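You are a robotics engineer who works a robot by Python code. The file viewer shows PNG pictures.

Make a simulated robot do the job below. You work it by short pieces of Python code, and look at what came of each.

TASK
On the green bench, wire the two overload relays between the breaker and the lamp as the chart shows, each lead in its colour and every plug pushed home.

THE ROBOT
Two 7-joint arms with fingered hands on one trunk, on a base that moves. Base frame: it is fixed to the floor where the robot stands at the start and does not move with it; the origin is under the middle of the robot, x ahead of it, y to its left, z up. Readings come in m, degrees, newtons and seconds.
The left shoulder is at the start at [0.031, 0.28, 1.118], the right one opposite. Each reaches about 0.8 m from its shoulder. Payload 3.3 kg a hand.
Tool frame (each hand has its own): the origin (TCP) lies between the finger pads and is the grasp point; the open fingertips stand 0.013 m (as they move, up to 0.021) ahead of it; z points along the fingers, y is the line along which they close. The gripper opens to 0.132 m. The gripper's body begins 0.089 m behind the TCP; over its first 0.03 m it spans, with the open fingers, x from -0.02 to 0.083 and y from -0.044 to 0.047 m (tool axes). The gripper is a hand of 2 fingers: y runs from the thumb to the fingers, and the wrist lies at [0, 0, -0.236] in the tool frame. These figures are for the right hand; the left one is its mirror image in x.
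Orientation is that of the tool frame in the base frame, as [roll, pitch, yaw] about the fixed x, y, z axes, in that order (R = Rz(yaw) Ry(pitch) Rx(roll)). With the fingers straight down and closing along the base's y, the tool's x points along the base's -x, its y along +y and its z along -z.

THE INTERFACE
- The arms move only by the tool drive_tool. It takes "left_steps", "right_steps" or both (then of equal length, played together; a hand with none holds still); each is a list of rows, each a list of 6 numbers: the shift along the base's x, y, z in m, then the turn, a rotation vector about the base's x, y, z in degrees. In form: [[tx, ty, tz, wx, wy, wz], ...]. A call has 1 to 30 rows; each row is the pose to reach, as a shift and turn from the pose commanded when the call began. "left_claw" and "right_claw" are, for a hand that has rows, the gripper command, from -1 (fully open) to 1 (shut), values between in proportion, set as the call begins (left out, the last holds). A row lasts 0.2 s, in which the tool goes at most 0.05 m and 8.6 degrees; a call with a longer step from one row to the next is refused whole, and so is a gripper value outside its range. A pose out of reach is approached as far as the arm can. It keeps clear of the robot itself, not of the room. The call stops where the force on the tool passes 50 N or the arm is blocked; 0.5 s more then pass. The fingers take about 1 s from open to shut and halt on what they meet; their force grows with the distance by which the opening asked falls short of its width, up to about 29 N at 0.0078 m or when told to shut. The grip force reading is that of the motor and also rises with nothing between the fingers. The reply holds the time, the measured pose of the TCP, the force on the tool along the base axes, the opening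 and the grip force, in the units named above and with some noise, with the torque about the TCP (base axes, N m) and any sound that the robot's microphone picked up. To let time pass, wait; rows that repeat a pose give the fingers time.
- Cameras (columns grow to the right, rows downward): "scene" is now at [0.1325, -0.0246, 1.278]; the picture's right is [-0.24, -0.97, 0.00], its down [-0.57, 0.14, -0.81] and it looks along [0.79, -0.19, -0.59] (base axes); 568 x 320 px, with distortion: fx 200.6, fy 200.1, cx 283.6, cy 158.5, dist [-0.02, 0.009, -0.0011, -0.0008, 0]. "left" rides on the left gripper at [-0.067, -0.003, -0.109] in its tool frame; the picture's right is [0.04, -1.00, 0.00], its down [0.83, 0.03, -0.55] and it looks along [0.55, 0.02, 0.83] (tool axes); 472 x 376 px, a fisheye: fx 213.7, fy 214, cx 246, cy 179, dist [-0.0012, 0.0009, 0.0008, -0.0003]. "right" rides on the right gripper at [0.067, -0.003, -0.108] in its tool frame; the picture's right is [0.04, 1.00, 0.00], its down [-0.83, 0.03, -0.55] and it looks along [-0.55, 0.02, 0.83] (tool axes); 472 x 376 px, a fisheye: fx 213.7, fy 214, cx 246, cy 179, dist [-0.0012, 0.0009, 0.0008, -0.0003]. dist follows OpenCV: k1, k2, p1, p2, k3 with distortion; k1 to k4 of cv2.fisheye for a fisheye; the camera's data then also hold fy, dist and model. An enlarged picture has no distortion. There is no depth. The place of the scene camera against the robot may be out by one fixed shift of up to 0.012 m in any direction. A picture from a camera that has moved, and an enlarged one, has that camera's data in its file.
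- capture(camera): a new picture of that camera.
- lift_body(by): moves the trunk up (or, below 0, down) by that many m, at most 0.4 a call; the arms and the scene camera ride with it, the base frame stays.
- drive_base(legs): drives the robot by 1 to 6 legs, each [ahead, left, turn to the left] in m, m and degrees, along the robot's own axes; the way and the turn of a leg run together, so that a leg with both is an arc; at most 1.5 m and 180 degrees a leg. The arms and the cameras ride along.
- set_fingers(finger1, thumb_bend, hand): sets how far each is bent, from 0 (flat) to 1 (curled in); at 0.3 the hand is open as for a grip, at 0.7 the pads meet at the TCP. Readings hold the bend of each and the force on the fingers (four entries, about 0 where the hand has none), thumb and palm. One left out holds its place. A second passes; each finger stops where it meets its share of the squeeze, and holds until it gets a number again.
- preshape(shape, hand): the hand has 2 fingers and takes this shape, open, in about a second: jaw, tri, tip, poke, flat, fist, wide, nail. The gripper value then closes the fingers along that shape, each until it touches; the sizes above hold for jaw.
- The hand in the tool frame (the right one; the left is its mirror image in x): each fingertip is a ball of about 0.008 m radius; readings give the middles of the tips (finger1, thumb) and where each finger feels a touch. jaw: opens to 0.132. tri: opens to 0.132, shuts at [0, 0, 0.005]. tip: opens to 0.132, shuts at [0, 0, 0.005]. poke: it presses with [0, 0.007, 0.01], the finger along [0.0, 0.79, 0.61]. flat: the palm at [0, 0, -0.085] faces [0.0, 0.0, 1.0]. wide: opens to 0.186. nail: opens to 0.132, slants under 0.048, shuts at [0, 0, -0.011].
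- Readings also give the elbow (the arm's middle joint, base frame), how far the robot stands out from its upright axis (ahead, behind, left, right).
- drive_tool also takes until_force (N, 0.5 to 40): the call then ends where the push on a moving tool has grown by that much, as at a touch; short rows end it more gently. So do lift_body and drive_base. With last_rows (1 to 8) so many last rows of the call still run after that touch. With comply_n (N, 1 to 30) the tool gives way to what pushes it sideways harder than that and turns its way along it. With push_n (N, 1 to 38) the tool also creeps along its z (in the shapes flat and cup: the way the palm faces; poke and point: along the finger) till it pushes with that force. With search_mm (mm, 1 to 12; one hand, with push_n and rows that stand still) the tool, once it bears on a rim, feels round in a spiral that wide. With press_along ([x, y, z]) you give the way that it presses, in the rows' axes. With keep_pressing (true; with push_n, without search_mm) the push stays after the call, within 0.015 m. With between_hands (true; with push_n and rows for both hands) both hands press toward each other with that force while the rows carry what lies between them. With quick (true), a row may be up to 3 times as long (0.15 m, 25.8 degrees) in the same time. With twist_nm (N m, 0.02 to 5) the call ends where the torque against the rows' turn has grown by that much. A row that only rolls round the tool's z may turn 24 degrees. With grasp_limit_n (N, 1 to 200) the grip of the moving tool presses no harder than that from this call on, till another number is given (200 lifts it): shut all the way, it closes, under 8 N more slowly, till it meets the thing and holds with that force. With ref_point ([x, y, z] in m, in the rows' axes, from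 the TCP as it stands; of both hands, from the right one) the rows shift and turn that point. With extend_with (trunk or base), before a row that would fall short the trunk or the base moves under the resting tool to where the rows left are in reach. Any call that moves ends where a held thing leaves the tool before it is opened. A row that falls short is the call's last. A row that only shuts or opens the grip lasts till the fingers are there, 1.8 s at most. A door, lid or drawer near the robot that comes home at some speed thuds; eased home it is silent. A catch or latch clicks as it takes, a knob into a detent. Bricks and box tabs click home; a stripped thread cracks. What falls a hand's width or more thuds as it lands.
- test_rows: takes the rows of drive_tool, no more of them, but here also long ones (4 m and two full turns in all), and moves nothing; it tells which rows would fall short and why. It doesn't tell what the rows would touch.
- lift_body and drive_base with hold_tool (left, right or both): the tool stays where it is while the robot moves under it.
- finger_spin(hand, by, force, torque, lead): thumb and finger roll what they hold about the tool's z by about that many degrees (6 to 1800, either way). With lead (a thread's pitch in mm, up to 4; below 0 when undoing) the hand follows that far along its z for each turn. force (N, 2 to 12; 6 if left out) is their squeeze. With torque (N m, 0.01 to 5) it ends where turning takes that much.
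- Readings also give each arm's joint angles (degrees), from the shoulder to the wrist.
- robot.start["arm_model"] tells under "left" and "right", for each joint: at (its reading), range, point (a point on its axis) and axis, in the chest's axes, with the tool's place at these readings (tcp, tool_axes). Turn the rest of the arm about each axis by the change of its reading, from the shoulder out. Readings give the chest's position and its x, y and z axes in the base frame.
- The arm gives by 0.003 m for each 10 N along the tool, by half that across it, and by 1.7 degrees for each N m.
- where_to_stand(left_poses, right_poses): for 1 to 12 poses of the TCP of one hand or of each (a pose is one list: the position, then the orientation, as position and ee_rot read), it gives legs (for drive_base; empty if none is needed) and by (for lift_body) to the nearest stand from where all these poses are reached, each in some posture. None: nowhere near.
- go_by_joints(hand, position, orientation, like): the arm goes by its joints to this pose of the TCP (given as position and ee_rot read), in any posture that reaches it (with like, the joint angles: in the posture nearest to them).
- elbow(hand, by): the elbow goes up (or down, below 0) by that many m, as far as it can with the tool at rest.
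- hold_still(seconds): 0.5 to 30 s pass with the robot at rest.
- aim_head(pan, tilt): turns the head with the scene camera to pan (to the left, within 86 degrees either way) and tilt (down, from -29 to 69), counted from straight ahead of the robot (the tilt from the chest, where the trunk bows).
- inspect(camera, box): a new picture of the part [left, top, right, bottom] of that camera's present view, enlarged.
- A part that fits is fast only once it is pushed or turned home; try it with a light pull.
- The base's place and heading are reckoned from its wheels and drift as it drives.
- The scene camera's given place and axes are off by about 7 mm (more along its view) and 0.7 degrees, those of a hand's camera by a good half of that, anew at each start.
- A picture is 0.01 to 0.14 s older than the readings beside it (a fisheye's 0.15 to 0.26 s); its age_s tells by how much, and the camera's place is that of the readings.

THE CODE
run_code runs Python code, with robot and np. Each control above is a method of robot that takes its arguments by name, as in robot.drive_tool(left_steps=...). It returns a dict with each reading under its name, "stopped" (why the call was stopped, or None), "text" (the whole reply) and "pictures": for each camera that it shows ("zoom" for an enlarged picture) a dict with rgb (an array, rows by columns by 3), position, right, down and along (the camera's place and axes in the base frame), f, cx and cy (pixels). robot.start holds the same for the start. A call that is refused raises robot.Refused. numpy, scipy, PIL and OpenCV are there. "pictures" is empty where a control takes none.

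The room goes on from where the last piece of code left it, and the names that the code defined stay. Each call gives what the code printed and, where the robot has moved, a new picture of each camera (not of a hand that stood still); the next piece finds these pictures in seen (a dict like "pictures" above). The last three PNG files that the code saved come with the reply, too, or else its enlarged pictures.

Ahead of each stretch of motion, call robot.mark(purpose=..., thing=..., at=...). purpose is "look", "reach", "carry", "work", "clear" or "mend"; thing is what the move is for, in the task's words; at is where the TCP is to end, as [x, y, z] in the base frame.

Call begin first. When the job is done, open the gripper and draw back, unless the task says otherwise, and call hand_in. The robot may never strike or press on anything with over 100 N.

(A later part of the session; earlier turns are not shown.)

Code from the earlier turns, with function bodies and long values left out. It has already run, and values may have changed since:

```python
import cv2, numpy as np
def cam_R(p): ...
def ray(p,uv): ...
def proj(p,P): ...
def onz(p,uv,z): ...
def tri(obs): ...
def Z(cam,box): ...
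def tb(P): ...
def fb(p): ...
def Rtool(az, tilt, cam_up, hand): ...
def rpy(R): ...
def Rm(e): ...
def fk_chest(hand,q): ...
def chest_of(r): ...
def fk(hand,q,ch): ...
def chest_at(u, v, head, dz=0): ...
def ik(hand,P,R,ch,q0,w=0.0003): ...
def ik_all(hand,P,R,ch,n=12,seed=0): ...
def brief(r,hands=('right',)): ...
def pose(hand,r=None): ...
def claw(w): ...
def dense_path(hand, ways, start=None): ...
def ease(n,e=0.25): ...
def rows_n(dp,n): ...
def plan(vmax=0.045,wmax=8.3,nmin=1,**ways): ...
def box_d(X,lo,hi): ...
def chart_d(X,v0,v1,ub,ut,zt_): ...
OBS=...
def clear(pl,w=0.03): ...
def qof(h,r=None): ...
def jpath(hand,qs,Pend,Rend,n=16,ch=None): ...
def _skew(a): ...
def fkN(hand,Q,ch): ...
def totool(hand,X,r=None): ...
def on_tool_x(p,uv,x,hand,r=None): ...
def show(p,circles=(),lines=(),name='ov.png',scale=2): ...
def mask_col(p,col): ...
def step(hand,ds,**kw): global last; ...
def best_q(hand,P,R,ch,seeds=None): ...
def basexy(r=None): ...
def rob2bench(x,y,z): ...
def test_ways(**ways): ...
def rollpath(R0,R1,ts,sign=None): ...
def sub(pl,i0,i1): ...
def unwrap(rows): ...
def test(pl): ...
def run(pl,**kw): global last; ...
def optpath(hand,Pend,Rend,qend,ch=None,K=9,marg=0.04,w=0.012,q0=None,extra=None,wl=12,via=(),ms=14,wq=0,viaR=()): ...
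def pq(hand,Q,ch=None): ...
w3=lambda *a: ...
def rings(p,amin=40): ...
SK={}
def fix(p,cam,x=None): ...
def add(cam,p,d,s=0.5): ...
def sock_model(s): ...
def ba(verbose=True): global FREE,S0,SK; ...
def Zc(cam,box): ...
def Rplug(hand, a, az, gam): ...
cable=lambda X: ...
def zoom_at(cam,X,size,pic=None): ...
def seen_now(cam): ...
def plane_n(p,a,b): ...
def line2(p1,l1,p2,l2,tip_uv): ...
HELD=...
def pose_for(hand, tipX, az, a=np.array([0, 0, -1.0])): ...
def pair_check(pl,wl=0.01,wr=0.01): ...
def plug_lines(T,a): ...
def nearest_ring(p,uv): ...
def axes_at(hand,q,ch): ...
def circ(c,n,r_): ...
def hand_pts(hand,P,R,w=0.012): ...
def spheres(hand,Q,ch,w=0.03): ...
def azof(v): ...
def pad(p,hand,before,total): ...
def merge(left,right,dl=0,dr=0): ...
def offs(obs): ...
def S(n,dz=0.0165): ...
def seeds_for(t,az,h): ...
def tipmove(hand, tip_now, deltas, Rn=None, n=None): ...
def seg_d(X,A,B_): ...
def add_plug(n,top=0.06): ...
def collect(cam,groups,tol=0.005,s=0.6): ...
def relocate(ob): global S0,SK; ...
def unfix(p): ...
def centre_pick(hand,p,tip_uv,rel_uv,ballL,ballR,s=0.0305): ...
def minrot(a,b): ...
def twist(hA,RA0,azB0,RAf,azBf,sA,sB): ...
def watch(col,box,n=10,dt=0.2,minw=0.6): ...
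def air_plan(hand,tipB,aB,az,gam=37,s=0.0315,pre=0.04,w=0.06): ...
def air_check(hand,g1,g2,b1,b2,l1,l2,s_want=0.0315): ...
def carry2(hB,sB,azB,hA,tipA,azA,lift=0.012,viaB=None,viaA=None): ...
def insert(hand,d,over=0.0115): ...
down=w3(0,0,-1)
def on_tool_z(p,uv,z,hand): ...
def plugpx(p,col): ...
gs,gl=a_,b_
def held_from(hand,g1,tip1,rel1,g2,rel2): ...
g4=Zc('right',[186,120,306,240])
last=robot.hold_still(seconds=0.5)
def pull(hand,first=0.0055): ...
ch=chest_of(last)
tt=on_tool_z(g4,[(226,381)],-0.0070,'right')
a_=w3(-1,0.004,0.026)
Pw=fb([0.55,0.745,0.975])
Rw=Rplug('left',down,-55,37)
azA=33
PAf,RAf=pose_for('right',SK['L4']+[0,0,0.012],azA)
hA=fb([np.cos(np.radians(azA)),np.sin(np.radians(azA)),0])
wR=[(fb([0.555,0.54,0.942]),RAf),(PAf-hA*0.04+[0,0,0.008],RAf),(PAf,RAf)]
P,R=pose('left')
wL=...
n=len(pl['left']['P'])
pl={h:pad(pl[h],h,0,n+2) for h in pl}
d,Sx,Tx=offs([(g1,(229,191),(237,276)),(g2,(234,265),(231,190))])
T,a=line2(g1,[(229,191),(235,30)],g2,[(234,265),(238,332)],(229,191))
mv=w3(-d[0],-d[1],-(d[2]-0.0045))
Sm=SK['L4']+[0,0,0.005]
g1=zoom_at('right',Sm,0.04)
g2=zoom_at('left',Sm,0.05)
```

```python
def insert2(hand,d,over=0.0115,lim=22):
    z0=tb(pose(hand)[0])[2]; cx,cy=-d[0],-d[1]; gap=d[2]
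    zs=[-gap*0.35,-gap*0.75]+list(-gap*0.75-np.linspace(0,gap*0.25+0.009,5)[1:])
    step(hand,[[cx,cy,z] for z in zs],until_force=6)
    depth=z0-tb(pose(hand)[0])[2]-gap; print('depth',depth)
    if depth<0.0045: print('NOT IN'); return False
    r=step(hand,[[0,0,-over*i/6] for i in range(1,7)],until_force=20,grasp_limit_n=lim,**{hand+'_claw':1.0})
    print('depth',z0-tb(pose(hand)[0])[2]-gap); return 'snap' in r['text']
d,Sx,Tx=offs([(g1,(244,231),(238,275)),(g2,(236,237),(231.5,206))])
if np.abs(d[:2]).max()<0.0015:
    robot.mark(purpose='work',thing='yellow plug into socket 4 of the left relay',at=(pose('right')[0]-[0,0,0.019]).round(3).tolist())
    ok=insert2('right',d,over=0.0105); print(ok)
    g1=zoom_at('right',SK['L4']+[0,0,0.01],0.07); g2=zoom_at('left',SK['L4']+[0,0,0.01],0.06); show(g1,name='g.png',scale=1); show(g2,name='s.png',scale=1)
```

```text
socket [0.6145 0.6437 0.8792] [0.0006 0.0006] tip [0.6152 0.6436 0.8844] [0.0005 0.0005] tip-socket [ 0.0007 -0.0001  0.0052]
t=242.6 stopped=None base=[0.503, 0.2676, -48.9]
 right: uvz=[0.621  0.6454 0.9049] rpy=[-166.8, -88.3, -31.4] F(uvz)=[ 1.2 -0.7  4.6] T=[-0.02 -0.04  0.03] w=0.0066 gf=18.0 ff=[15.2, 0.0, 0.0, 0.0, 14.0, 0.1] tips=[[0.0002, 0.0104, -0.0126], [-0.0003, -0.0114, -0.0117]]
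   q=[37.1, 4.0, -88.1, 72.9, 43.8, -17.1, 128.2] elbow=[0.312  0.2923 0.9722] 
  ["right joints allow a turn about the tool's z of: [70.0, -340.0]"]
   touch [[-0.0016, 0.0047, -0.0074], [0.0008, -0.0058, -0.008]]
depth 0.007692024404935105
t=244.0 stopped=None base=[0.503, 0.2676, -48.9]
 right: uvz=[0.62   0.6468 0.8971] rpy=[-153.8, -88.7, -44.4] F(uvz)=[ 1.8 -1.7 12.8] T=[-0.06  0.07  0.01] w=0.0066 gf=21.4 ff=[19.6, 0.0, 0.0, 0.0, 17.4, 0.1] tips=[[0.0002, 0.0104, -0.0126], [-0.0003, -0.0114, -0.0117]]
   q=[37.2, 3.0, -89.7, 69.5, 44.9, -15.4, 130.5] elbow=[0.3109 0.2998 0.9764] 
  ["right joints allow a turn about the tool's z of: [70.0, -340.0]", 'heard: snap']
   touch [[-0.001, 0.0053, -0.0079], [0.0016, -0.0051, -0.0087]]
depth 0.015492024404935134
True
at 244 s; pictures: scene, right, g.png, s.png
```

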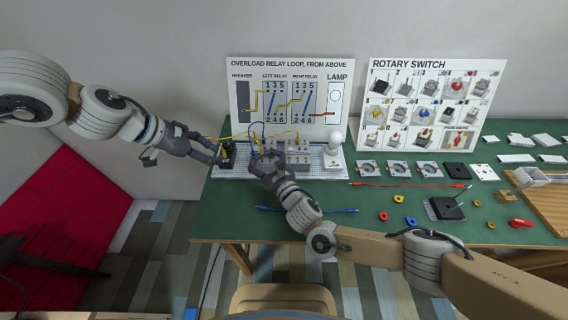

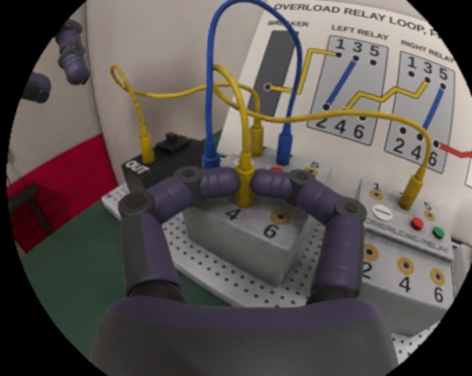

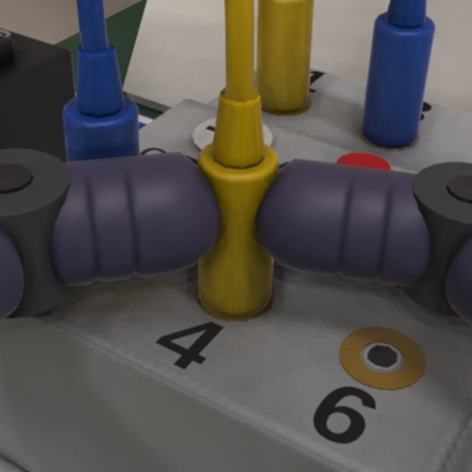

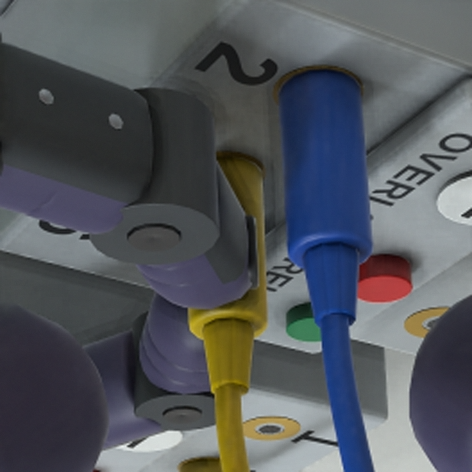

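```python
r=pull('right',0.006)
g1=zoom_at('right',SK['L4']+[0,0,0.01],0.07); show(g1,name='g.png',scale=1)
```

```text
t=244.9 stopped=None base=[0.5031, 0.2676, -48.9]
 right: uvz=[0.62   0.6468 0.8974] rpy=[-164.5, -88.4, -33.8] F(uvz)=[-0.1 -0.4  1. ] T=[-0.04  0.02 -0.02] w=0.0066 gf=21.9 ff=[19.1, 0.0, 0.1, 0.0, 18.5, 0.0] tips=[[0.0002, 0.0104, -0.0126], [-0.0003, -0.0114, -0.0117]]
   q=[37.3, 3.4, -89.6, 70.5, 44.6, -16.2, 130.0] elbow=[0.3131 0.2992 0.9749] 
  ["right joints allow a turn about the tool's z of: [70.0, -340.0]"]
   touch [[-0.0008, 0.0057, -0.0078], [0.0009, -0.0049, -0.0091]]
t=245.6 stopped=None base=[0.5031, 0.2676, -48.9]
 right: uvz=[0.6214 0.6448 0.899 ] rpy=[-167.1, -88.3, -31.0] F(uvz)=[-0.6 -0.7 -8.2] T=[-0.02 -0.07  0.02] w=0.0066 gf=21.7 ff=[19.9, 0.0, 0.1, 0.0, 18.4, 0.0] tips=[[0.0002, 0.0104, -0.0126], [-0.0003, -0.0114, -0.0117]]
   q=[37.3, 3.4, -89.5, 71.0, 44.7, -16.5, 129.6] elbow=[0.3136 0.2971 0.9737] 
  ["right joints allow a turn about the tool's z of: [70.0, -340.0]"]
   touch [[-0.0012, 0.0054, -0.0073], [0.0001, -0.0051, -0.0087]]
raised 0.0081
at 246 s; pictures: scene, right, g.png
```

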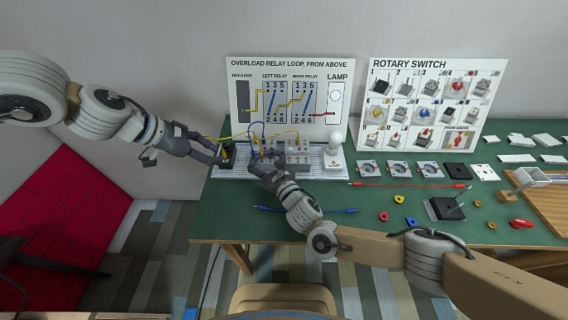

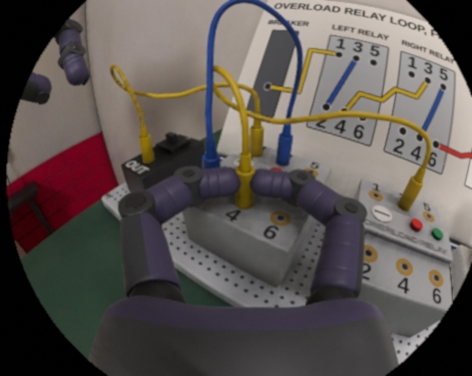

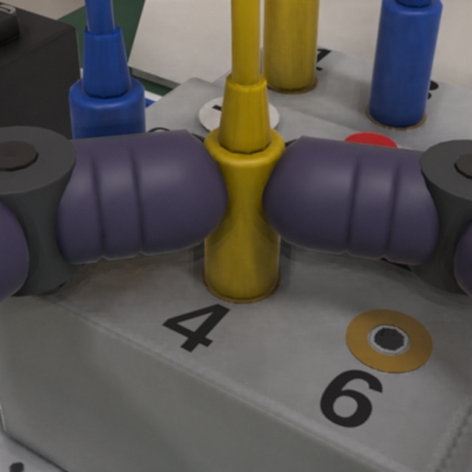

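```python
add_plug('L4')
b1=zoom_at('scene',fb([0.69,0.425,0.915]),0.12); show(b1,name='s.png',scale=2,circles=[(fb([0.69,0.425,0.925]),0.028)])
try:
    b2=Zc('right',[400,130,470,230]); show(b2,name='g.png',scale=1,circles=[(fb([0.69,0.425,0.925]),0.028)])
except Exception as e: print(e)
show(gl,name='o1.png',scale=1,circles=[(fb([0.69,0.425,0.925]),0.028)])
```

```text
at 246 s; pictures: s.png, g.png, o1.png
```

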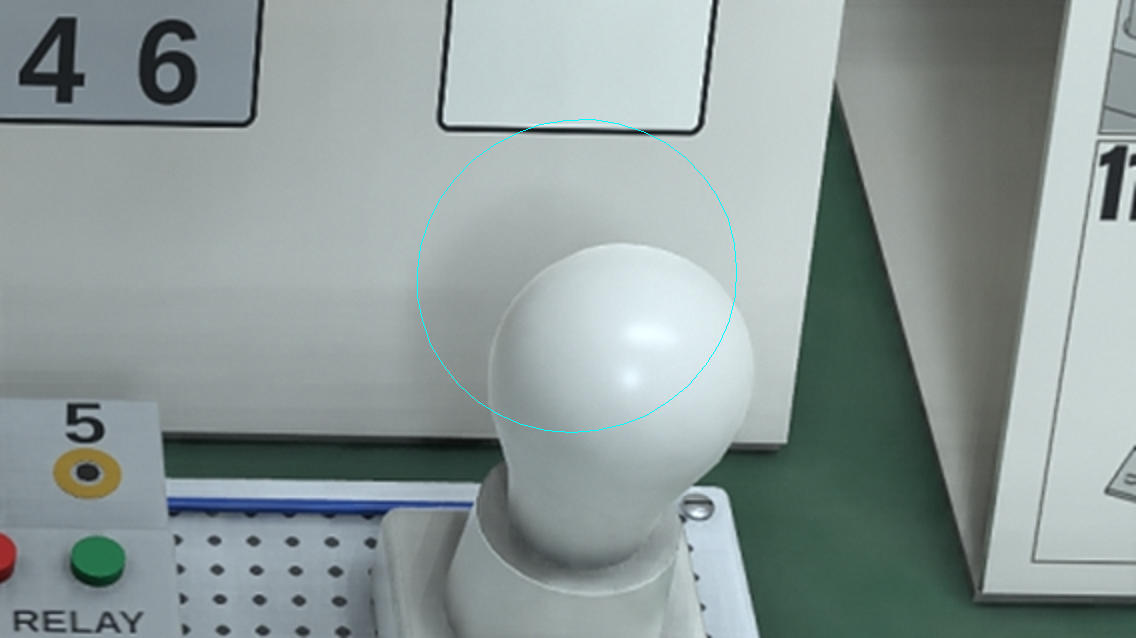

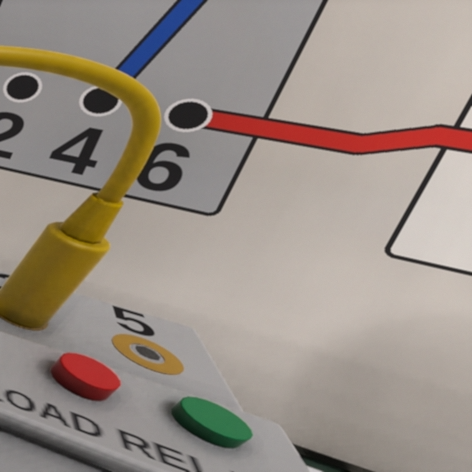

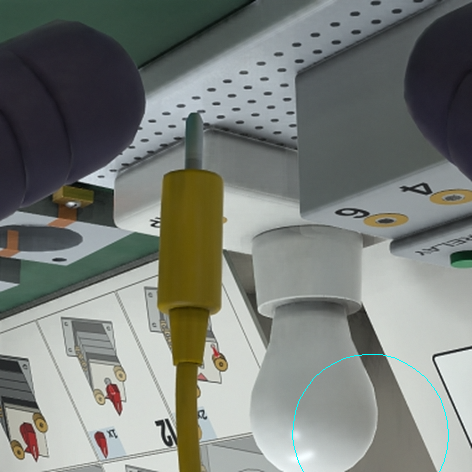

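```python
Bc,res=tri([(b1,(310.5,187)),(gl,(313.5,413))]); print(tb(Bc),res,65.5/b1['f']*np.linalg.norm(Bc-b1['position']),63.5/gl['f']*np.linalg.norm(Bc-gl['position']))
pL=Zc('left',[100,130,400,330]); show(pL,name='g.png',scale=2)
```

```text
[0.6704 0.4174 0.9191] [0.0008 0.0008] 0.02423803835789742 0.023124397024111232
at 246 s; pictures: g.png
```

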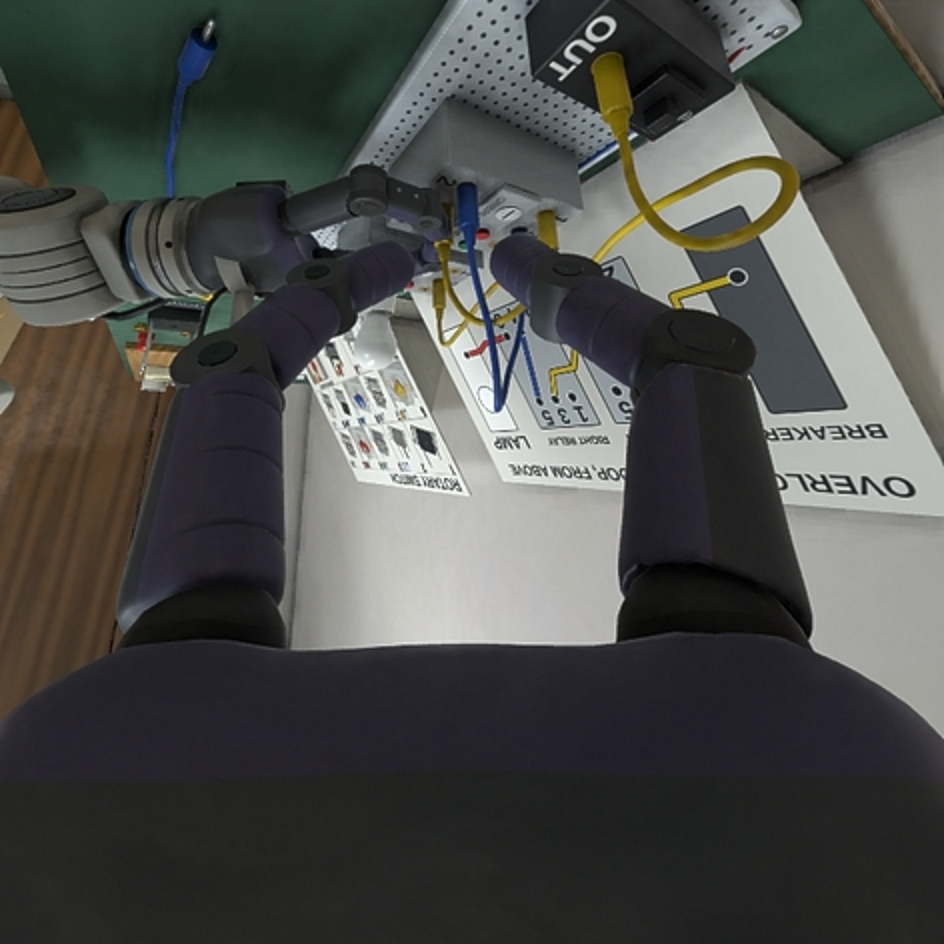

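```python
BULB=tb(Bc).copy()
OBS['bulb']=lambda X:np.minimum(np.linalg.norm(tb(X)-BULB,axis=1)-0.0242,seg_d(X,[BULB[0],BULB[1],0.856],[BULB[0],BULB[1],0.88])-0.021)
print('DIP',on_tool_x(pL,[(157.5,136),(284,132.5)],-0.0105,'left'))
print('PIP',on_tool_x(pL,[(109,177),(346,167)],-0.0115,'left'),on_tool_x(pL,[(85,187),(378,180)],-0.0105,'left'))
pS=fix(seen_now('left'),'left')
print('PIP closed',on_tool_x(pS,[(151,203),(343,195)],-0.0115,'left'),'DIP closed',on_tool_x(pS,[(190,166),(288,165)],-0.0105,'left'))
def jaw_pts(hand,P,R,w):
    y=w/2+0.0075; s=1 if hand=='right' else -1; L_=[]
    for sg in (1,-1):
        J=[w3(0,sg*y,0.005),w3(0,sg*(y+0.0145),-0.011),w3(0,sg*(0.037+0.4*y+0.001),-0.036),w3(0,sg*0.032,-0.095)]; rr=[0.008,0.0115,0.0135,0.014]
        for i in range(3):
            for t in np.linspace(0,1,5): L_.append((J[i]*(1-t)+J[i+1]*t,rr[i]*(1-t)+rr[i+1]*t))
    L_+=[(w3(s*0.067,0,-0.108),0.024)]
    return np.array([P+R@c for c,_ in L_]),np.array([r_ for _,r_ in L_])
HR=dict(HELD); HELD['right']=dict(tip=w3(0.0188,0,0.029),a=w3(0.6,0,0.8))
for az in (10,20,30,40,50,60):
    o=[]
    for w_ in (0.009,0.018):
        Pf,Rf=pose_for('right',SK['R5']-[0,0,0.014],az); X,rad=jaw_pts('right',Pf,Rf,w_)
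        o.append({n:round(float((OBS[n](X)-rad).min()),4) for n in ('bulb','plugR3')})
    q,e,m=best_q('right',Pf,Rf,ch,seeds=[[100,25,-100,100,-55,-20,30]]); print(az,o,q.round(0),round(m))
for az in (-10,-20,-30,-40,-50):
    Pf,Rf=pose_for('left',SK['LAMP']-[0,0,0.014],az); X,rad=jaw_pts('left',Pf,Rf,0.018)
    print('LAMP',az,{n:round(float((OBS[n](X)-rad).min()),4) for n in ('bulb','Rrelay','board')})
HELD.update(HR)
```

```text
DIP [[-0.0105  0.0338 -0.0128]
 [-0.0105 -0.03   -0.0142]]
PIP [[-0.0115  0.0439 -0.0448]
 [-0.0115 -0.0467 -0.0436]] [[-0.0105  0.0514 -0.0489]
 [-0.0105 -0.0552 -0.0502]]
PIP closed [[-0.0115  0.0398 -0.0425]
 [-0.0115 -0.0423 -0.0415]] DIP closed [[-0.0105  0.0293 -0.01  ]
 [-0.0105 -0.0228 -0.0132]]
10 [{'bulb': 0.0097, 'plugR3': -0.0057}, {'bulb': 0.008, 'plugR3': -0.0074}] [ 86.   6. -96.  72. -60. -33.  51.] 24
20 [{'bulb': 0.0072, 'plugR3': -0.0021}, {'bulb': 0.0056, 'plugR3': -0.0038}] [ 83.  12. -91.  75. -56. -31.  35.] 28
30 [{'bulb': 0.0077, 'plugR3': 0.0011}, {'bulb': 0.0065, 'plugR3': -0.0006}] [ 81.  16. -88.  76. -52. -26.  21.] 32
40 [{'bulb': 0.0093, 'plugR3': 0.0037}, {'bulb': 0.0086, 'plugR3': 0.0021}] [ 80.  18. -86.  74. -50. -18.   8.] 34
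50 [{'bulb': 0.0127, 'plugR3': 0.0056}, {'bulb': 0.0124, 'plugR3': 0.0049}] [ 81.  19. -86.  69. -49.  -9.  -4.] 35
60 [{'bulb': 0.0111, 'plugR3': 0.0076}, {'bulb': 0.0111, 'plugR3': 0.0078}] [ 82.  17. -88.  61. -50.   3. -16.] 34
LAMP -10 {'bulb': 0.0159, 'Rrelay': 0.0234, 'board': 0.0336}
LAMP -20 {'bulb': 0.013, 'Rrelay': 0.0219, 'board': 0.0336}
LAMP -30 {'bulb': 0.0102, 'Rrelay': 0.0215, 'board': 0.0336}
LAMP -40 {'bulb': 0.0074, 'Rrelay': 0.0222, 'board': 0.0336}
LAMP -50 {'bulb': 0.0044, 'Rrelay': 0.0241, 'board': 0.0336}
at 246 s; pictures: none, as the robot has not moved
```

```python
pb=zoom_at('left',fb([0.474,0.63,0.826]),0.08); show(pb,name='g.png',scale=2)
ps=zoom_at('scene',fb([0.474,0.63,0.826]),0.06); show(ps,name='s.png',scale=1)
HELD_L=dict(tip=w3(0.0325,0,-0.0075),a=w3(1,0,0))
HL=HELD['left']; HELD['left']=HELD_L
Q,c=optpath('left',fb([0.562,0.585,1.16]),None,w3(100,35,-70,118,-50,-15,100),K=8,wq=0.03,q0=w3(89,-5,-110,79,-70,2,159)); Pq,Rq=pq('left',Q[-1:])
RAf=pose_for('left',SK['R4'],-33)[1]
print([(az,round(twist('left',Rq[0],az,RAf,52,'R4','R5'))) for az in (35,45,55,65,75,85)])
HELD['left']=HL
```

```text
[ 99.  34. -73. 116. -53. -13. 103.] [0.562 0.585 1.16 ] z [ 0.51 -0.7  -0.5 ] cam [-0.85 -0.48 -0.2 ] elb [0.37 0.99 1.26]
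[(35, -177), (45, -167), (55, -157), (65, -147), (75, -137), (85, -127)]
at 246 s; pictures: g.png, s.png
```

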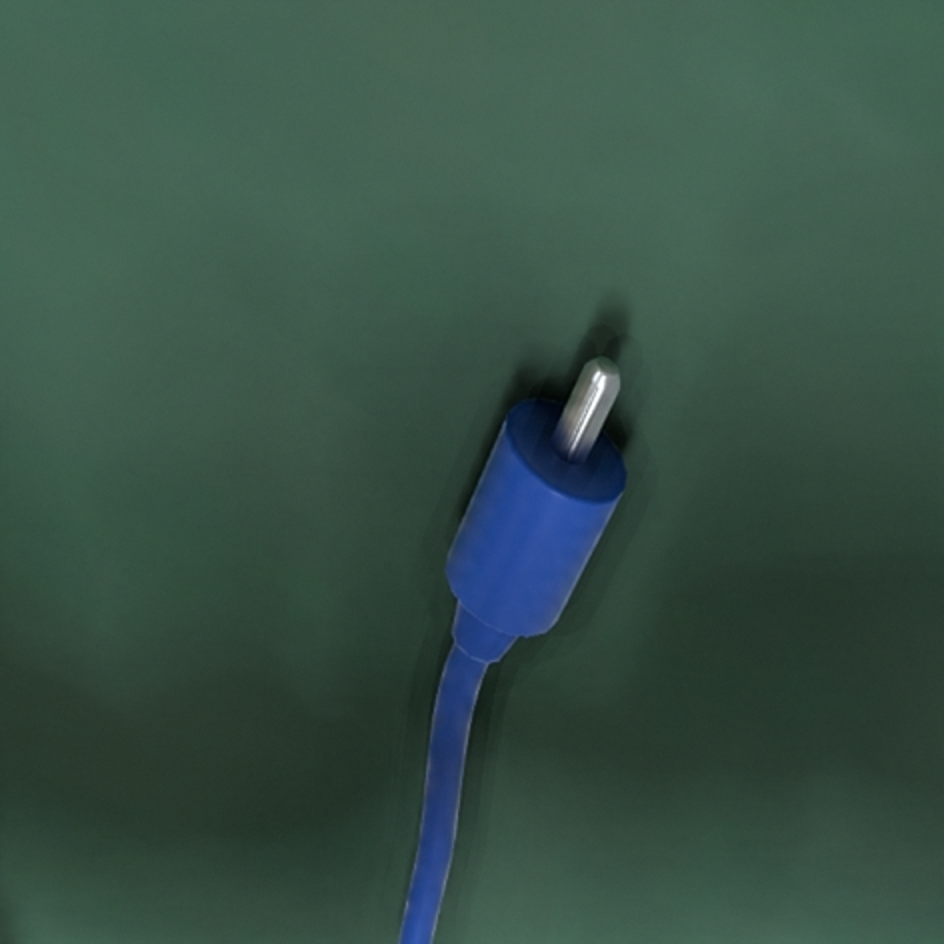

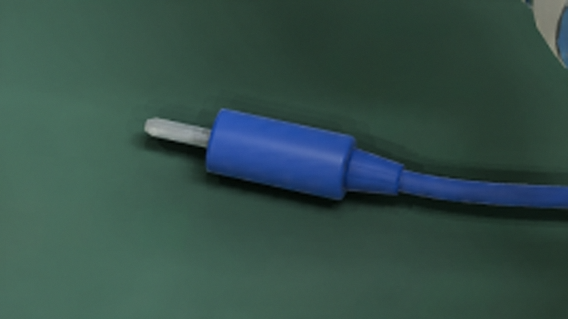

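```python
Tb,r1=tri([(pb,(301,184)),(ps,(144,127))]); Eb,r2=tri([(pb,(237,322)),(ps,(402,180))]); print(tb(Tb),r1,tb(Eb),r2,azof(Tb-Eb))
ab=Tb-Eb; ab[2]=0; ab/=np.linalg.norm(ab); Gb=Tb-ab*0.032; Gb[2]=0.826; azb=azof(ab)-180; print(tb(Gb),azb)
OBS['arch3']=lambda X:np.minimum(seg_d(X,[0.679,0.535,0.95],[0.63,0.63,0.96])-0.015,seg_d(X,[0.62,0.64,0.95],[0.65,0.67,0.96])-0.025)
ch=chest_of(last)
Rk=Rtool(azb,0,True,'left'); Ph=Gb.copy(); Ph[2]=0.875
qh,e,m=best_q('left',Ph,Rk,ch,seeds=[[90,-5,-110,80,-70,2,158]]); print(qh.round(0),e,m)
Q,c=optpath('left',Ph,Rk,qh,K=8,marg=0.04,w=0.022,ms=10); pq('left',Q); wL=jpath('left',Q,Ph,Rk,n=16)
Pw=fb([0.462,0.452,0.94]); Rw=Rplug('right',down,62,37)
qw,e,m=best_q('right',Pw,Rw,ch,seeds=[[100,25,-100,100,-55,-20,30]]); print(qw.round(0),e,m)
P,R=pose('right')
Q,c=optpath('right',Pw,Rw,qw,K=9,marg=0.03,w=0.016,via=[(1,P-R[:,2]*0.04+[0,0,0.003],300)],viaR=[(1,R,30)],ms=10); pq('right',Q); wR=jpath('right',Q,Pw,Rw,n=18)
for dl in (2,5,8):
    pl=merge((wL,{}),(wR,{}),dl,0); print(dl,len(pl['left']['P'])); pair_check(pl,0.022,0.016)
clear(pl,0.018); test(pl)
```

```text
[0.4774 0.6576 0.8267] [0.0006 0.0006] [0.4687 0.6085 0.8262] [0.0008 0.0008] 79.96194398473914
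[0.4718 0.6261 0.826 ] -100.03805601526086
[  99.   -3. -110.   86.  -70.    9.  167.] 5.229158019563424e-05 4.665257525119841
[ 110.   43. -115.  113.  -42.    2.   30.] [0.536 0.731 0.963] z [ 0.28 -0.45 -0.85] cam [-0.7   0.52 -0.5 ] elb [0.34 1.03 1.27]
[ 108.   36. -113.  110.  -47.    4.   49.] [0.527 0.715 0.949] z [ 0.21 -0.39 -0.9 ] cam [-0.87  0.34 -0.35] elb [0.36 1.   1.28]
[ 107.   30. -111.  107.  -52.    5.   69.] [0.519 0.7   0.936] z [ 0.15 -0.33 -0.93] cam [-0.97  0.11 -0.2 ] elb [0.38 0.97 1.27]
[ 105.   24. -110.  104.  -57.    6.   88.] [0.51  0.685 0.923] z [ 0.11 -0.26 -0.96] cam [-0.99 -0.16 -0.07] elb [0.39 0.94 1.27]
[ 103.   17. -108.  100.  -62.    6.  107.] [0.501 0.67  0.911] z [ 0.07 -0.2  -0.98] cam [-0.9  -0.43  0.02] elb [0.4  0.91 1.26]
[ 101.   11. -107.   95.  -67.    7.  126.] [0.492 0.655 0.898] z [ 0.04 -0.13 -0.99] cam [-0.73 -0.68  0.06] elb [0.41 0.88 1.25]
[  98.    4. -106.   90.  -71.    7.  146.] [0.482 0.641 0.886] z [ 0.01 -0.06 -1.  ] cam [-0.48 -0.88  0.05] elb [0.42 0.85 1.24]
[  96.   -2. -105.   85.  -75.    6.  165.] [0.472 0.626 0.875] z [-0. -0. -1.] cam [-0.17 -0.98  0.  ] elb [0.41 0.81 1.23]
[ 87.  48. -92. 134. -53. -20.  17.] 5.586807281457569e-05 10.152581830014725
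[ 32.  10. -88.  84.  47. -18. 121.] [0.586 0.623 0.905] z [ 0.84  0.54 -0.03] cam [0.03 0.02 1.  ] elb [0.29 0.26 0.96]
[ 33.  19. -89.  94.  42. -18. 111.] [0.566 0.602 0.911] z [ 0.79  0.61 -0.06] cam [-0.08  0.19  0.98] elb [0.3  0.22 0.97]
[ 38.  28. -90. 103.  34. -19.  99.] [0.551 0.584 0.914] z [ 0.7   0.7  -0.11] cam [-0.28  0.41  0.87] elb [0.31 0.18 0.99]
[ 45.  36. -92. 109.  22. -19.  86.] [0.538 0.566 0.917] z [ 0.61  0.77 -0.2 ] cam [-0.53  0.58  0.62] elb [0.32 0.14 1.03]
[ 54.  43. -94. 115.   9. -20.  73.] [0.524 0.547 0.921] z [ 0.51  0.8  -0.32] cam [-0.76  0.59  0.27] elb [0.33 0.11 1.07]
[ 63.  48. -96. 120.  -5. -20.  59.] [0.509 0.526 0.924] z [ 0.42  0.79 -0.45] cam [-0.9   0.42 -0.11] elb [0.34 0.09 1.11]
[ 74.  50. -98. 125. -19. -20.  45.] [0.494 0.503 0.929] z [ 0.35  0.74 -0.57] cam [-0.9   0.09 -0.44] elb [0.35 0.08 1.15]
[  84.   50. -100.  129.  -33.  -20.   31.] [0.478 0.479 0.934] z [ 0.3   0.65 -0.69] cam [-0.72 -0.32 -0.62] elb [0.35 0.08 1.18]
[  94.   48. -102.  134.  -47.  -19.   17.] [0.462 0.452 0.94 ] z [ 0.28  0.53 -0.8 ] cam [-0.38 -0.71 -0.6 ] elb [0.36 0.09 1.22]
2 29
hand gap, relief distance, cord needed: [(0.089, 0.143, 0.195), (0.104, 0.15, 0.198), (0.11, 0.149, 0.194), (0.105, 0.142, 0.186), (0.1, 0.139, 0.184), (0.091, 0.137, 0.187), (0.079, 0.139, 0.194), (0.074, 0.143, 0.203), (0.077, 0.148, 0.213), (0.053, 0.154, 0.223), (0.042, 0.164, 0.236), (0.049, 0.179, 0.257), (0.062, 0.193, 0.274), (0.073, 0.202, 0.286), (0.079, 0.207, 0.293)]
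5 29
hand gap, relief distance, cord needed: [(0.089, 0.143, 0.195), (0.108, 0.154, 0.202), (0.13, 0.167, 0.211), (0.132, 0.167, 0.209), (0.128, 0.162, 0.206), (0.118, 0.159, 0.208), (0.105, 0.158, 0.213), (0.096, 0.161, 0.222), (0.091, 0.165, 0.233), (0.094, 0.17, 0.243), (0.072, 0.175, 0.252), (0.064, 0.186, 0.266), (0.065, 0.194, 0.276), (0.073, 0.202, 0.286), (0.079, 0.207, 0.293)]
8 29
hand gap, relief distance, cord needed: [(0.089, 0.143, 0.195), (0.108, 0.154, 0.202), (0.13, 0.167, 0.211), (0.143, 0.177, 0.219), (0.153, 0.184, 0.227), (0.147, 0.184, 0.231), (0.133, 0.181, 0.235), (0.122, 0.182, 0.243), (0.113, 0.185, 0.253), (0.11, 0.188, 0.263), (0.113, 0.192, 0.273), (0.103, 0.2, 0.284), (0.087, 0.204, 0.288), (0.08, 0.206, 0.291), (0.079, 0.207, 0.293)]
left clear {'bench': (0.044, 28, 0), 'plugOUT': (0.055, 0, 1), 'loop1': (0.029, 7, 3), 'arch2': (0.056, 10, 1)}
right clear {'bench': (0.036, 0, 9), 'Lrelay': (0.004, 0, 2), 'Rrelay': (0.003, 0, 4), 'Lmid': (0.005, 0, 0), 'Rmid': (0.022, 0, 2), 'board': (0.048, 0, 9), 'plugL3': (0.05, 0, 0), 'plugL2': (0.011, 0, 1), 'arch2': (0.024, 0, 1), 'plugL4': (0.003, 0, 1), 'arch3': (0.022, 0, 0)}
29 rows: ['every row is in reach', 'left fingertips at the last pose, as now bent (base frame): [[0.792, 0.009, 0.872], [0.773, 0.043, 0.872]]']
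at 246 s; pictures: scene
```

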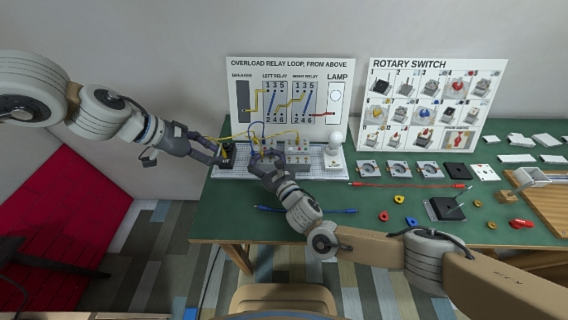

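```python
robot.mark(purpose='clear',thing='yellow plug in socket 4 of the left relay',at=Pw.round(3).tolist())
r=step('right',[[0,0,-0.0018],[0,0,-0.0018]],right_claw=claw(0.015))
ch=chest_of(last)
Rk=Rtool(-104,0,True,'left')
qh,e,m=best_q('left',Ph,Rk,ch,seeds=[[90,-5,-110,80,-70,2,158]])
Q,c=optpath('left',Ph,Rk,qh,K=8,marg=0.04,w=0.022,ms=10); wL=jpath('left',Q,Ph,Rk,n=16)
P,R=pose('right')
Q,c=optpath('right',Pw,Rw,qw,K=9,marg=0.03,w=0.016,via=[(1,P-R[:,2]*0.04+[0,0,0.003],300)],viaR=[(1,R,30)],ms=10); wR=jpath('right',Q,Pw,Rw,n=18)
pl=merge((wL,{}),(wR,{}),7,0); print(tb(pl['right']['P'][:5]).round(3))
robot.mark(purpose='reach',thing='blue lead plug',at=Ph.round(3).tolist())
if test(pl): run(pl)
```

```text
t=246.6 stopped=None base=[0.5031, 0.2676, -48.9]
 right: uvz=[0.6216 0.6465 0.9019] rpy=[-161.1, -88.4, -37.2] F(uvz)=[0.4 0.  0. ] T=[-0.    0.03  0.01] w=0.0133 gf=0.0 ff=[0.0, 0.0, 0.0, 0.0, 0.0, 0.1] tips=[[-0.0004, 0.0132, -0.0111], [-0.0004, -0.0155, -0.0126]]
   q=[37.2, 3.4, -89.4, 70.8, 44.7, -16.3, 129.7] elbow=[0.315  0.2976 0.9758] 
  ["right joints allow a turn about the tool's z of: [70.0, -340.0]"]
   touch None
[[0.605 0.638 0.902]
 [0.588 0.622 0.908]
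 [0.578 0.613 0.913]
 [0.569 0.604 0.912]
 [0.562 0.596 0.913]]
29 rows: ['every row is in reach', 'left fingertips at the last pose, as now bent (base frame): [[0.791, 0.008, 0.872], [0.775, 0.043, 0.872]]']
t=253.5 stopped=None base=[0.503, 0.2676, -48.9]
 left: uvz=[0.4721 0.6253 0.8765] rpy=[180.0, 0.3, 24.7] F(uvz)=[-0.5 -0.6  0. ] T=[ 0.02 -0.01 -0.03] w=0.0222 gf=0.1 ff=[0.0, 0.1, 0.0, 0.1, 0.1, 0.0] tips=[[-0.0002, 0.0188, 0.0047], [-0.0001, -0.0205, 0.0057]]
   q=[98.6, -1.5, -107.6, 87.7, -72.2, 8.0, 163.3] elbow=[0.4135 0.8153 1.2396]
 right: uvz=[0.4623 0.4513 0.9376] rpy=[-180.0, 37.1, -169.0] F(uvz)=[-0.1  0.2  0.2] T=[-0.01 -0.02  0.  ] w=0.0138 gf=0.1 ff=[0.0, 0.0, 0.0, 0.1, 0.1, 0.0] tips=[[0.0, 0.0157, -0.0114], [-0.0007, -0.0158, -0.011]]
   q=[110.6, 42.4, -124.6, 135.0, -30.3, -19.7, 19.4] elbow=[0.3704 0.1051 1.2713] 
  ["left joints allow a turn about the tool's z of: [210.0, -10.0]", "right joints allow a turn about the tool's z of: [150.0, -190.0]"]
   touch left None
   touch right None
at 253 s; pictures: scene, right, left
```

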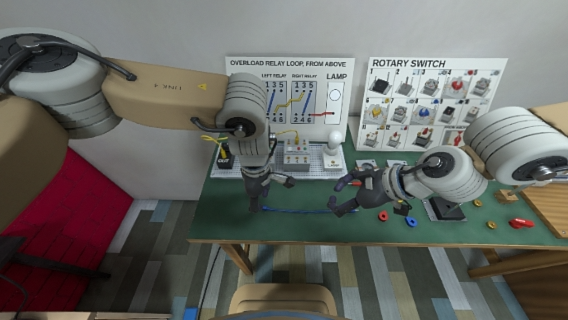

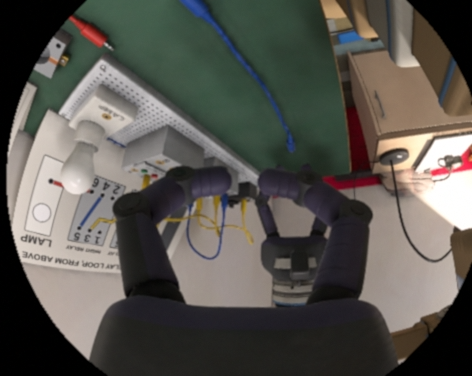

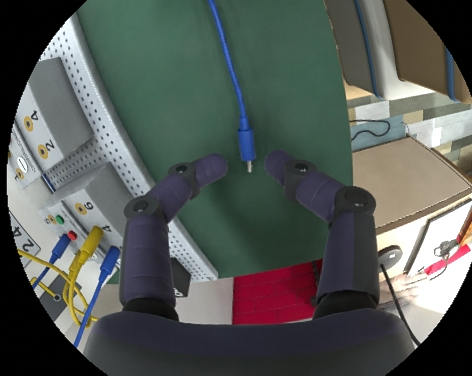

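```python
last=robot.preshape(shape='nail',hand='left'); last=robot.preshape(shape='jaw',hand='right'); brief(last,('left','right'))
Rk=Rtool(-101,0,True,'left'); Pk=Gb.copy(); Pk[2]=0.829
pl=plan(left=[(Pk,Rk)],vmax=0.009); n=len(pl['left']['P'])+3; pl['left']=pad(pl['left'],'left',1,n)
Pr,Rr=pose('right'); pl['right']=dict(P=np.array([Pr]*n),R=np.array([Rr]*n),rows=np.zeros((n,6)))
robot.mark(purpose='reach',thing='blue lead plug',at=Pk.round(3).tolist())
if test(pl):
    run(pl,left_claw=claw(0.021),right_claw=claw(0.028))
    g=Zc('left',[186,120,306,240]); show(g,name='g.png',scale=2)
```

```text
t=255.3 stopped=None base=[0.503, 0.2676, -48.9]
 left: uvz=[0.4721 0.6249 0.8766] rpy=[-179.9, 0.3, 24.8] F(uvz)=[-1.4  0.1  0.2] T=[-0.01  0.01  0.  ] w=0.1313 gf=0.1 ff=[0.0, 0.0, 0.0, 0.0, 0.0, 0.0] tips=[[-0.0004, 0.0739, 0.0055], [-0.0001, -0.0742, 0.0048]]
   q=[98.6, -1.5, -107.6, 87.6, -72.2, 8.1, 163.3] elbow=[0.4135 0.8153 1.2396]
 right: uvz=[0.4621 0.4509 0.9375] rpy=[179.9, 37.1, -169.0] F(uvz)=[0.5 0.5 1.3] T=[ 0.    0.   -0.01] w=0.1269 gf=0.1 ff=[0.0, 0.1, 0.0, 0.0, 0.1, 0.0] tips=[[-0.0001, 0.074, 0.006], [-0.0003, -0.0715, 0.0056]]
   q=[110.5, 42.5, -124.6, 135.0, -30.3, -19.7, 19.4] elbow=[0.3685 0.1062 1.2743] 
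  []
10 rows: ['every row is in reach', 'left fingertips at the last pose, as now bent (base frame): [[0.819, -0.039, 0.824], [0.749, 0.091, 0.824]]']
t=259.6 stopped=None base=[0.503, 0.2676, -48.9]
 left: uvz=[0.47   0.6276 0.8285] rpy=[179.8, -0.3, 27.9] F(uvz)=[ 0.3 -0.3 -0.2] T=[-0.02  0.03 -0.01] w=0.0204 gf=0.0 ff=[0.0, 0.0, 0.0, 0.0, 0.1, 0.0] tips=[[-0.001, 0.0185, -0.0111], [-0.0001, -0.0194, -0.0114]]
   q=[93.4, -3.1, -112.4, 84.4, -67.9, 3.8, 165.0] elbow=[0.4159 0.8061 1.209 ]
 right: uvz=[0.4622 0.451  0.938 ] rpy=[179.9, 37.1, -169.0] F(uvz)=[-0.1  0.5  0. ] T=[-0.03 -0.01 -0.01] w=0.028 gf=0.1 ff=[0.0, 0.0, 0.0, 0.0, 0.0, 0.0] tips=[[0.0, 0.0222, 0.0048], [0.001, -0.023, 0.0048]]
   q=[110.8, 42.5, -124.5, 135.1, -30.5, -19.5, 19.7] elbow=[0.3685 0.1062 1.2743] 
  ["left joints allow a turn about the tool's z of: [180.0, -10.0]", "right joints allow a turn about the tool's z of: [150.0, -190.0]"]
   touch left None
   touch right None
at 260 s; pictures: scene, right, left, g.png
```

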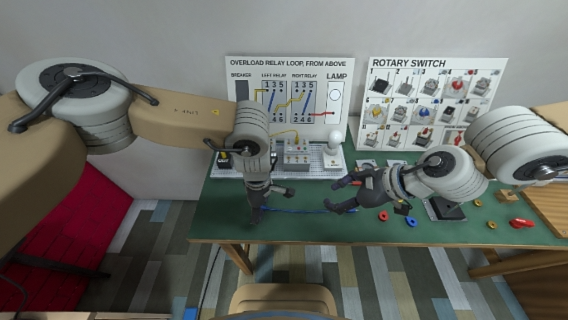

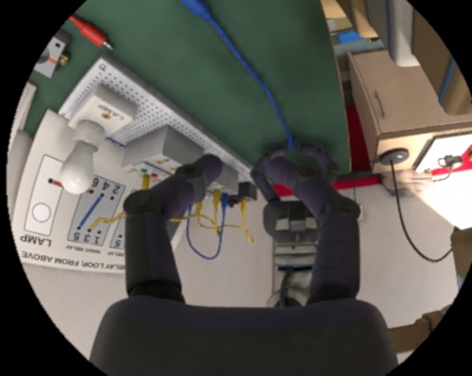

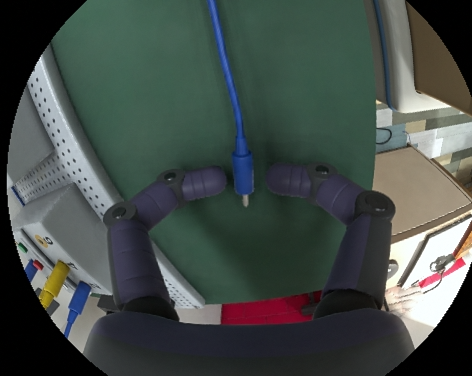

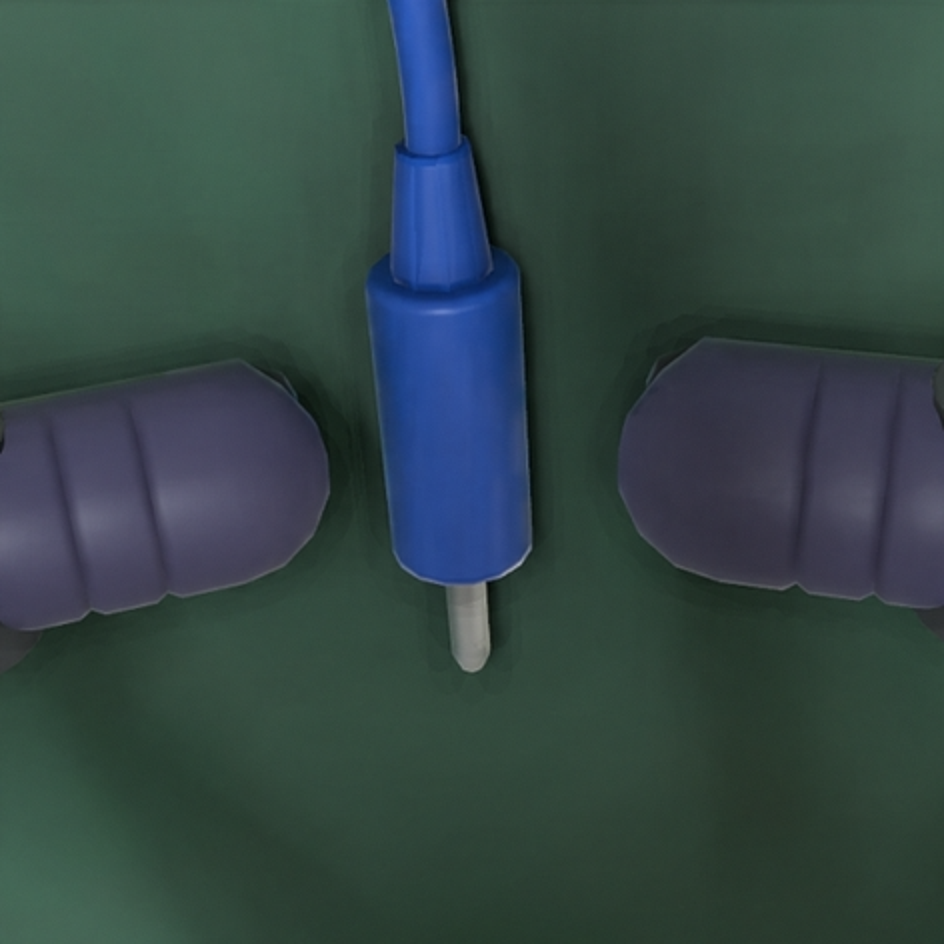

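```python
d=centre_pick('left',g,(236,334),(216,71),(164,237),(309,233),s=0.032)
z0=tb(pose('left')[0])[2]; dx,dy=d[:2]*0.9
r=step('left',[[dx,dy,-0.004],[dx,dy,-0.008],[dx,dy,0.8175-z0],[dx,dy,0.8155-z0],[dx,dy,0.8135-z0]],until_force=3)
g=Zc('left',[186,120,306,240]); show(g,name='g.png',scale=1)
```

```text
len 0.049610620665302176 az 79.69379076069747 balls [[0.0, 0.011377130361617598, -0.00868337045202619], [0.0, -0.009800361894233675, -0.009033985764502428]] shift [ 0.0012 -0.0035]
t=261.3 stopped=stopped in row 5 (left hand): the force on the tool changed by as much as was asked; the commanded pose now lies on the row's line, as far along as the tool got base=[0.503, 0.2676, -48.9]
 left: uvz=[0.4734 0.6211 0.8169] rpy=[179.9, -0.3, 27.9] F(uvz)=[-0.   0.3  1.8] T=[-0.04 -0.02  0.  ] w=0.0206 gf=0.0 ff=[1.0, 0.1, 0.0, 0.0, 0.3, 0.0] tips=[[-0.001, 0.0185, -0.0111], [-0.0001, -0.0194, -0.0114]]
   q=[91.8, -4.4, -113.4, 81.2, -67.1, 3.7, 163.4] elbow=[0.4144 0.8    1.2027] 
  ["left joints allow a turn about the tool's z of: [170.0, -10.0]", "stopped in row 5 (left hand): the force on the tool changed by as much as was asked; the commanded pose now lies on the row's line, as far along as the tool got"]
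   touch [[-0.0008, 0.0174, -0.0036], [-0.0005, -0.0196, -0.0032]]
at 261 s; pictures: scene, left, g.png
```

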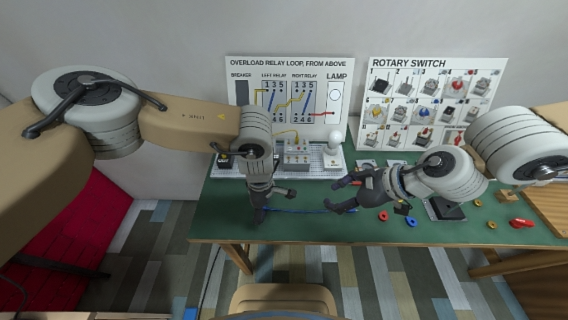

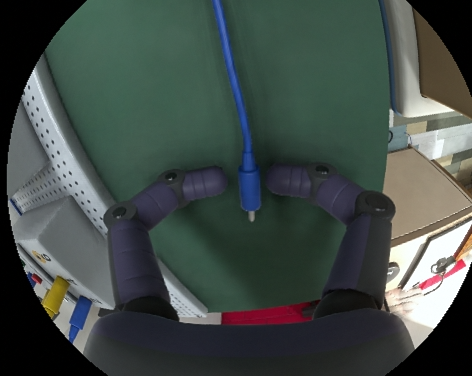

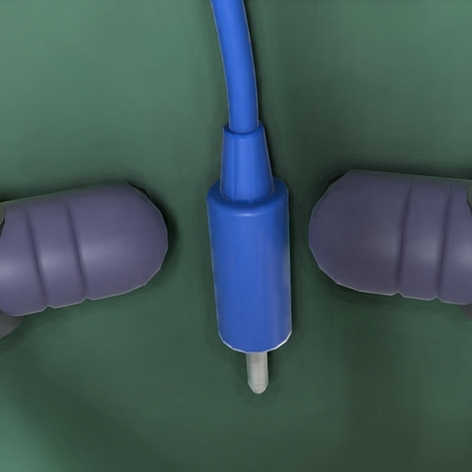

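```python
d=centre_pick('left',g,(258,392),(242,129),(167,237),(309,233),s=0.032)
if np.linalg.norm(d[:2])>0.0015:
    r=step('left',[[d[0]*0.35,d[1]*0.35,0.0008],[d[0]*0.7,d[1]*0.7,0.0008],[d[0]*0.7,d[1]*0.7,0],[d[0]*0.7,d[1]*0.7,0]])
g=Zc('left',[186,120,306,240]); show(g,name='g.png',scale=1)
```

```text
len 0.049662442301655695 az 79.57803098365534 balls [[0.0, 0.010250125546414319, -0.011354966842836156], [0.0, -0.010292346327472425, -0.0117747578742875]] shift [-0.0011  0.0022]
t=262.3 stopped=None base=[0.503, 0.2676, -48.9]
 left: uvz=[0.4714 0.6252 0.8163] rpy=[180.0, -0.4, 27.8] F(uvz)=[0.2 0.2 1.1] T=[-0.    0.01  0.  ] w=0.0216 gf=0.0 ff=[0.4, 0.0, 0.1, 0.1, 0.6, 0.0] tips=[[-0.001, 0.0185, -0.0111], [-0.0001, -0.0194, -0.0114]]
   q=[91.8, -3.8, -113.2, 82.3, -67.1, 3.2, 163.7] elbow=[0.4143 0.8036 1.199 ] 
  ["left joints allow a turn about the tool's z of: [170.0, -10.0]"]
   touch [[0.0003, 0.018, -0.0024], [0.0001, -0.0195, -0.0024]]
at 262 s; pictures: scene, left, g.png
```

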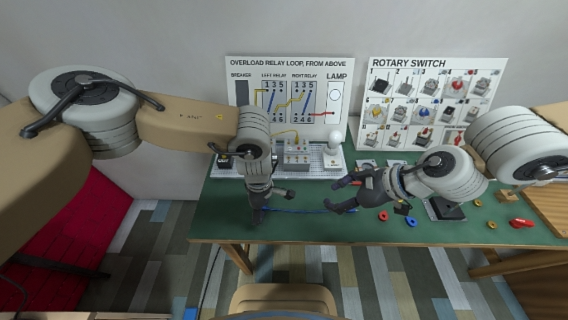

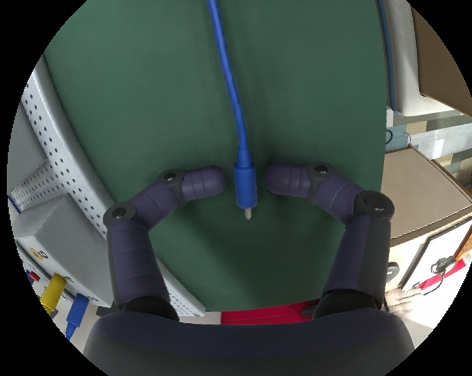

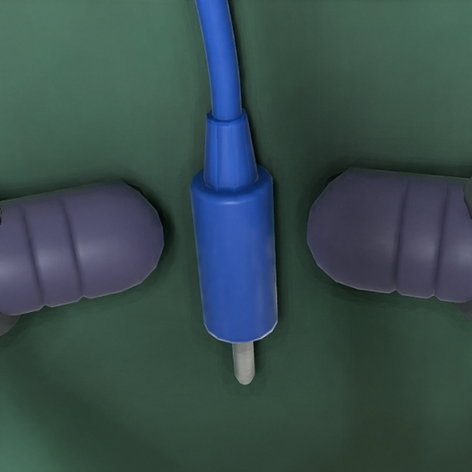

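```python
r=step('left',[[0,0,0]],left_claw=1.0,grasp_limit_n=8)
robot.mark(purpose='carry',thing='blue lead',at=fb([0.562,0.585,1.16]).round(3).tolist())
r=step('left',[[0,0,0.004],[0,0,0.009],[0,0,0.014]],left_claw=1.0,grasp_limit_n=17)
g=Zc('left',[186,120,306,240]); show(g,name='g.png',scale=2)
```

```text
t=263.0 stopped=None base=[0.5031, 0.2676, -48.9]
 left: uvz=[0.4717 0.6252 0.8168] rpy=[179.9, -0.4, 27.9] F(uvz)=[-0.3  0.1  3.5] T=[-0.01  0.01  0.01] w=0.0104 gf=2.4 ff=[2.9, 0.0, 0.1, 0.1, 2.3, 0.0] tips=[[0.0004, 0.0135, -0.0104], [-0.0002, -0.013, -0.0111]]
   q=[91.8, -3.8, -113.2, 82.2, -67.2, 3.3, 163.7] elbow=[0.4127 0.8064 1.2011] 
  ["left joints allow a turn about the tool's z of: [170.0, -10.0]"]
   touch [[0.0006, 0.009, -0.0064], [-0.0004, -0.0101, -0.0058]]
t=264.1 stopped=None base=[0.503, 0.2676, -48.9]
 left: uvz=[0.4714 0.6247 0.83  ] rpy=[179.9, -0.4, 27.9] F(uvz)=[-0.2 -1.2 -1.1] T=[ 0.01 -0.02  0.  ] w=0.0073 gf=16.6 ff=[12.8, 0.0, 0.0, 0.0, 12.8, 0.0] tips=[[0.0002, 0.0094, -0.0125], [0.0003, -0.0112, -0.0116]]
   q=[93.3, -3.3, -111.8, 83.8, -68.5, 4.0, 164.6] elbow=[0.4117 0.8053 1.2081] 
  ["left joints allow a turn about the tool's z of: [180.0, -10.0]"]
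   touch [[0.0001, 0.005, -0.0112], [0.0, -0.0061, -0.012]]
at 264 s; pictures: scene, left, g.png
```

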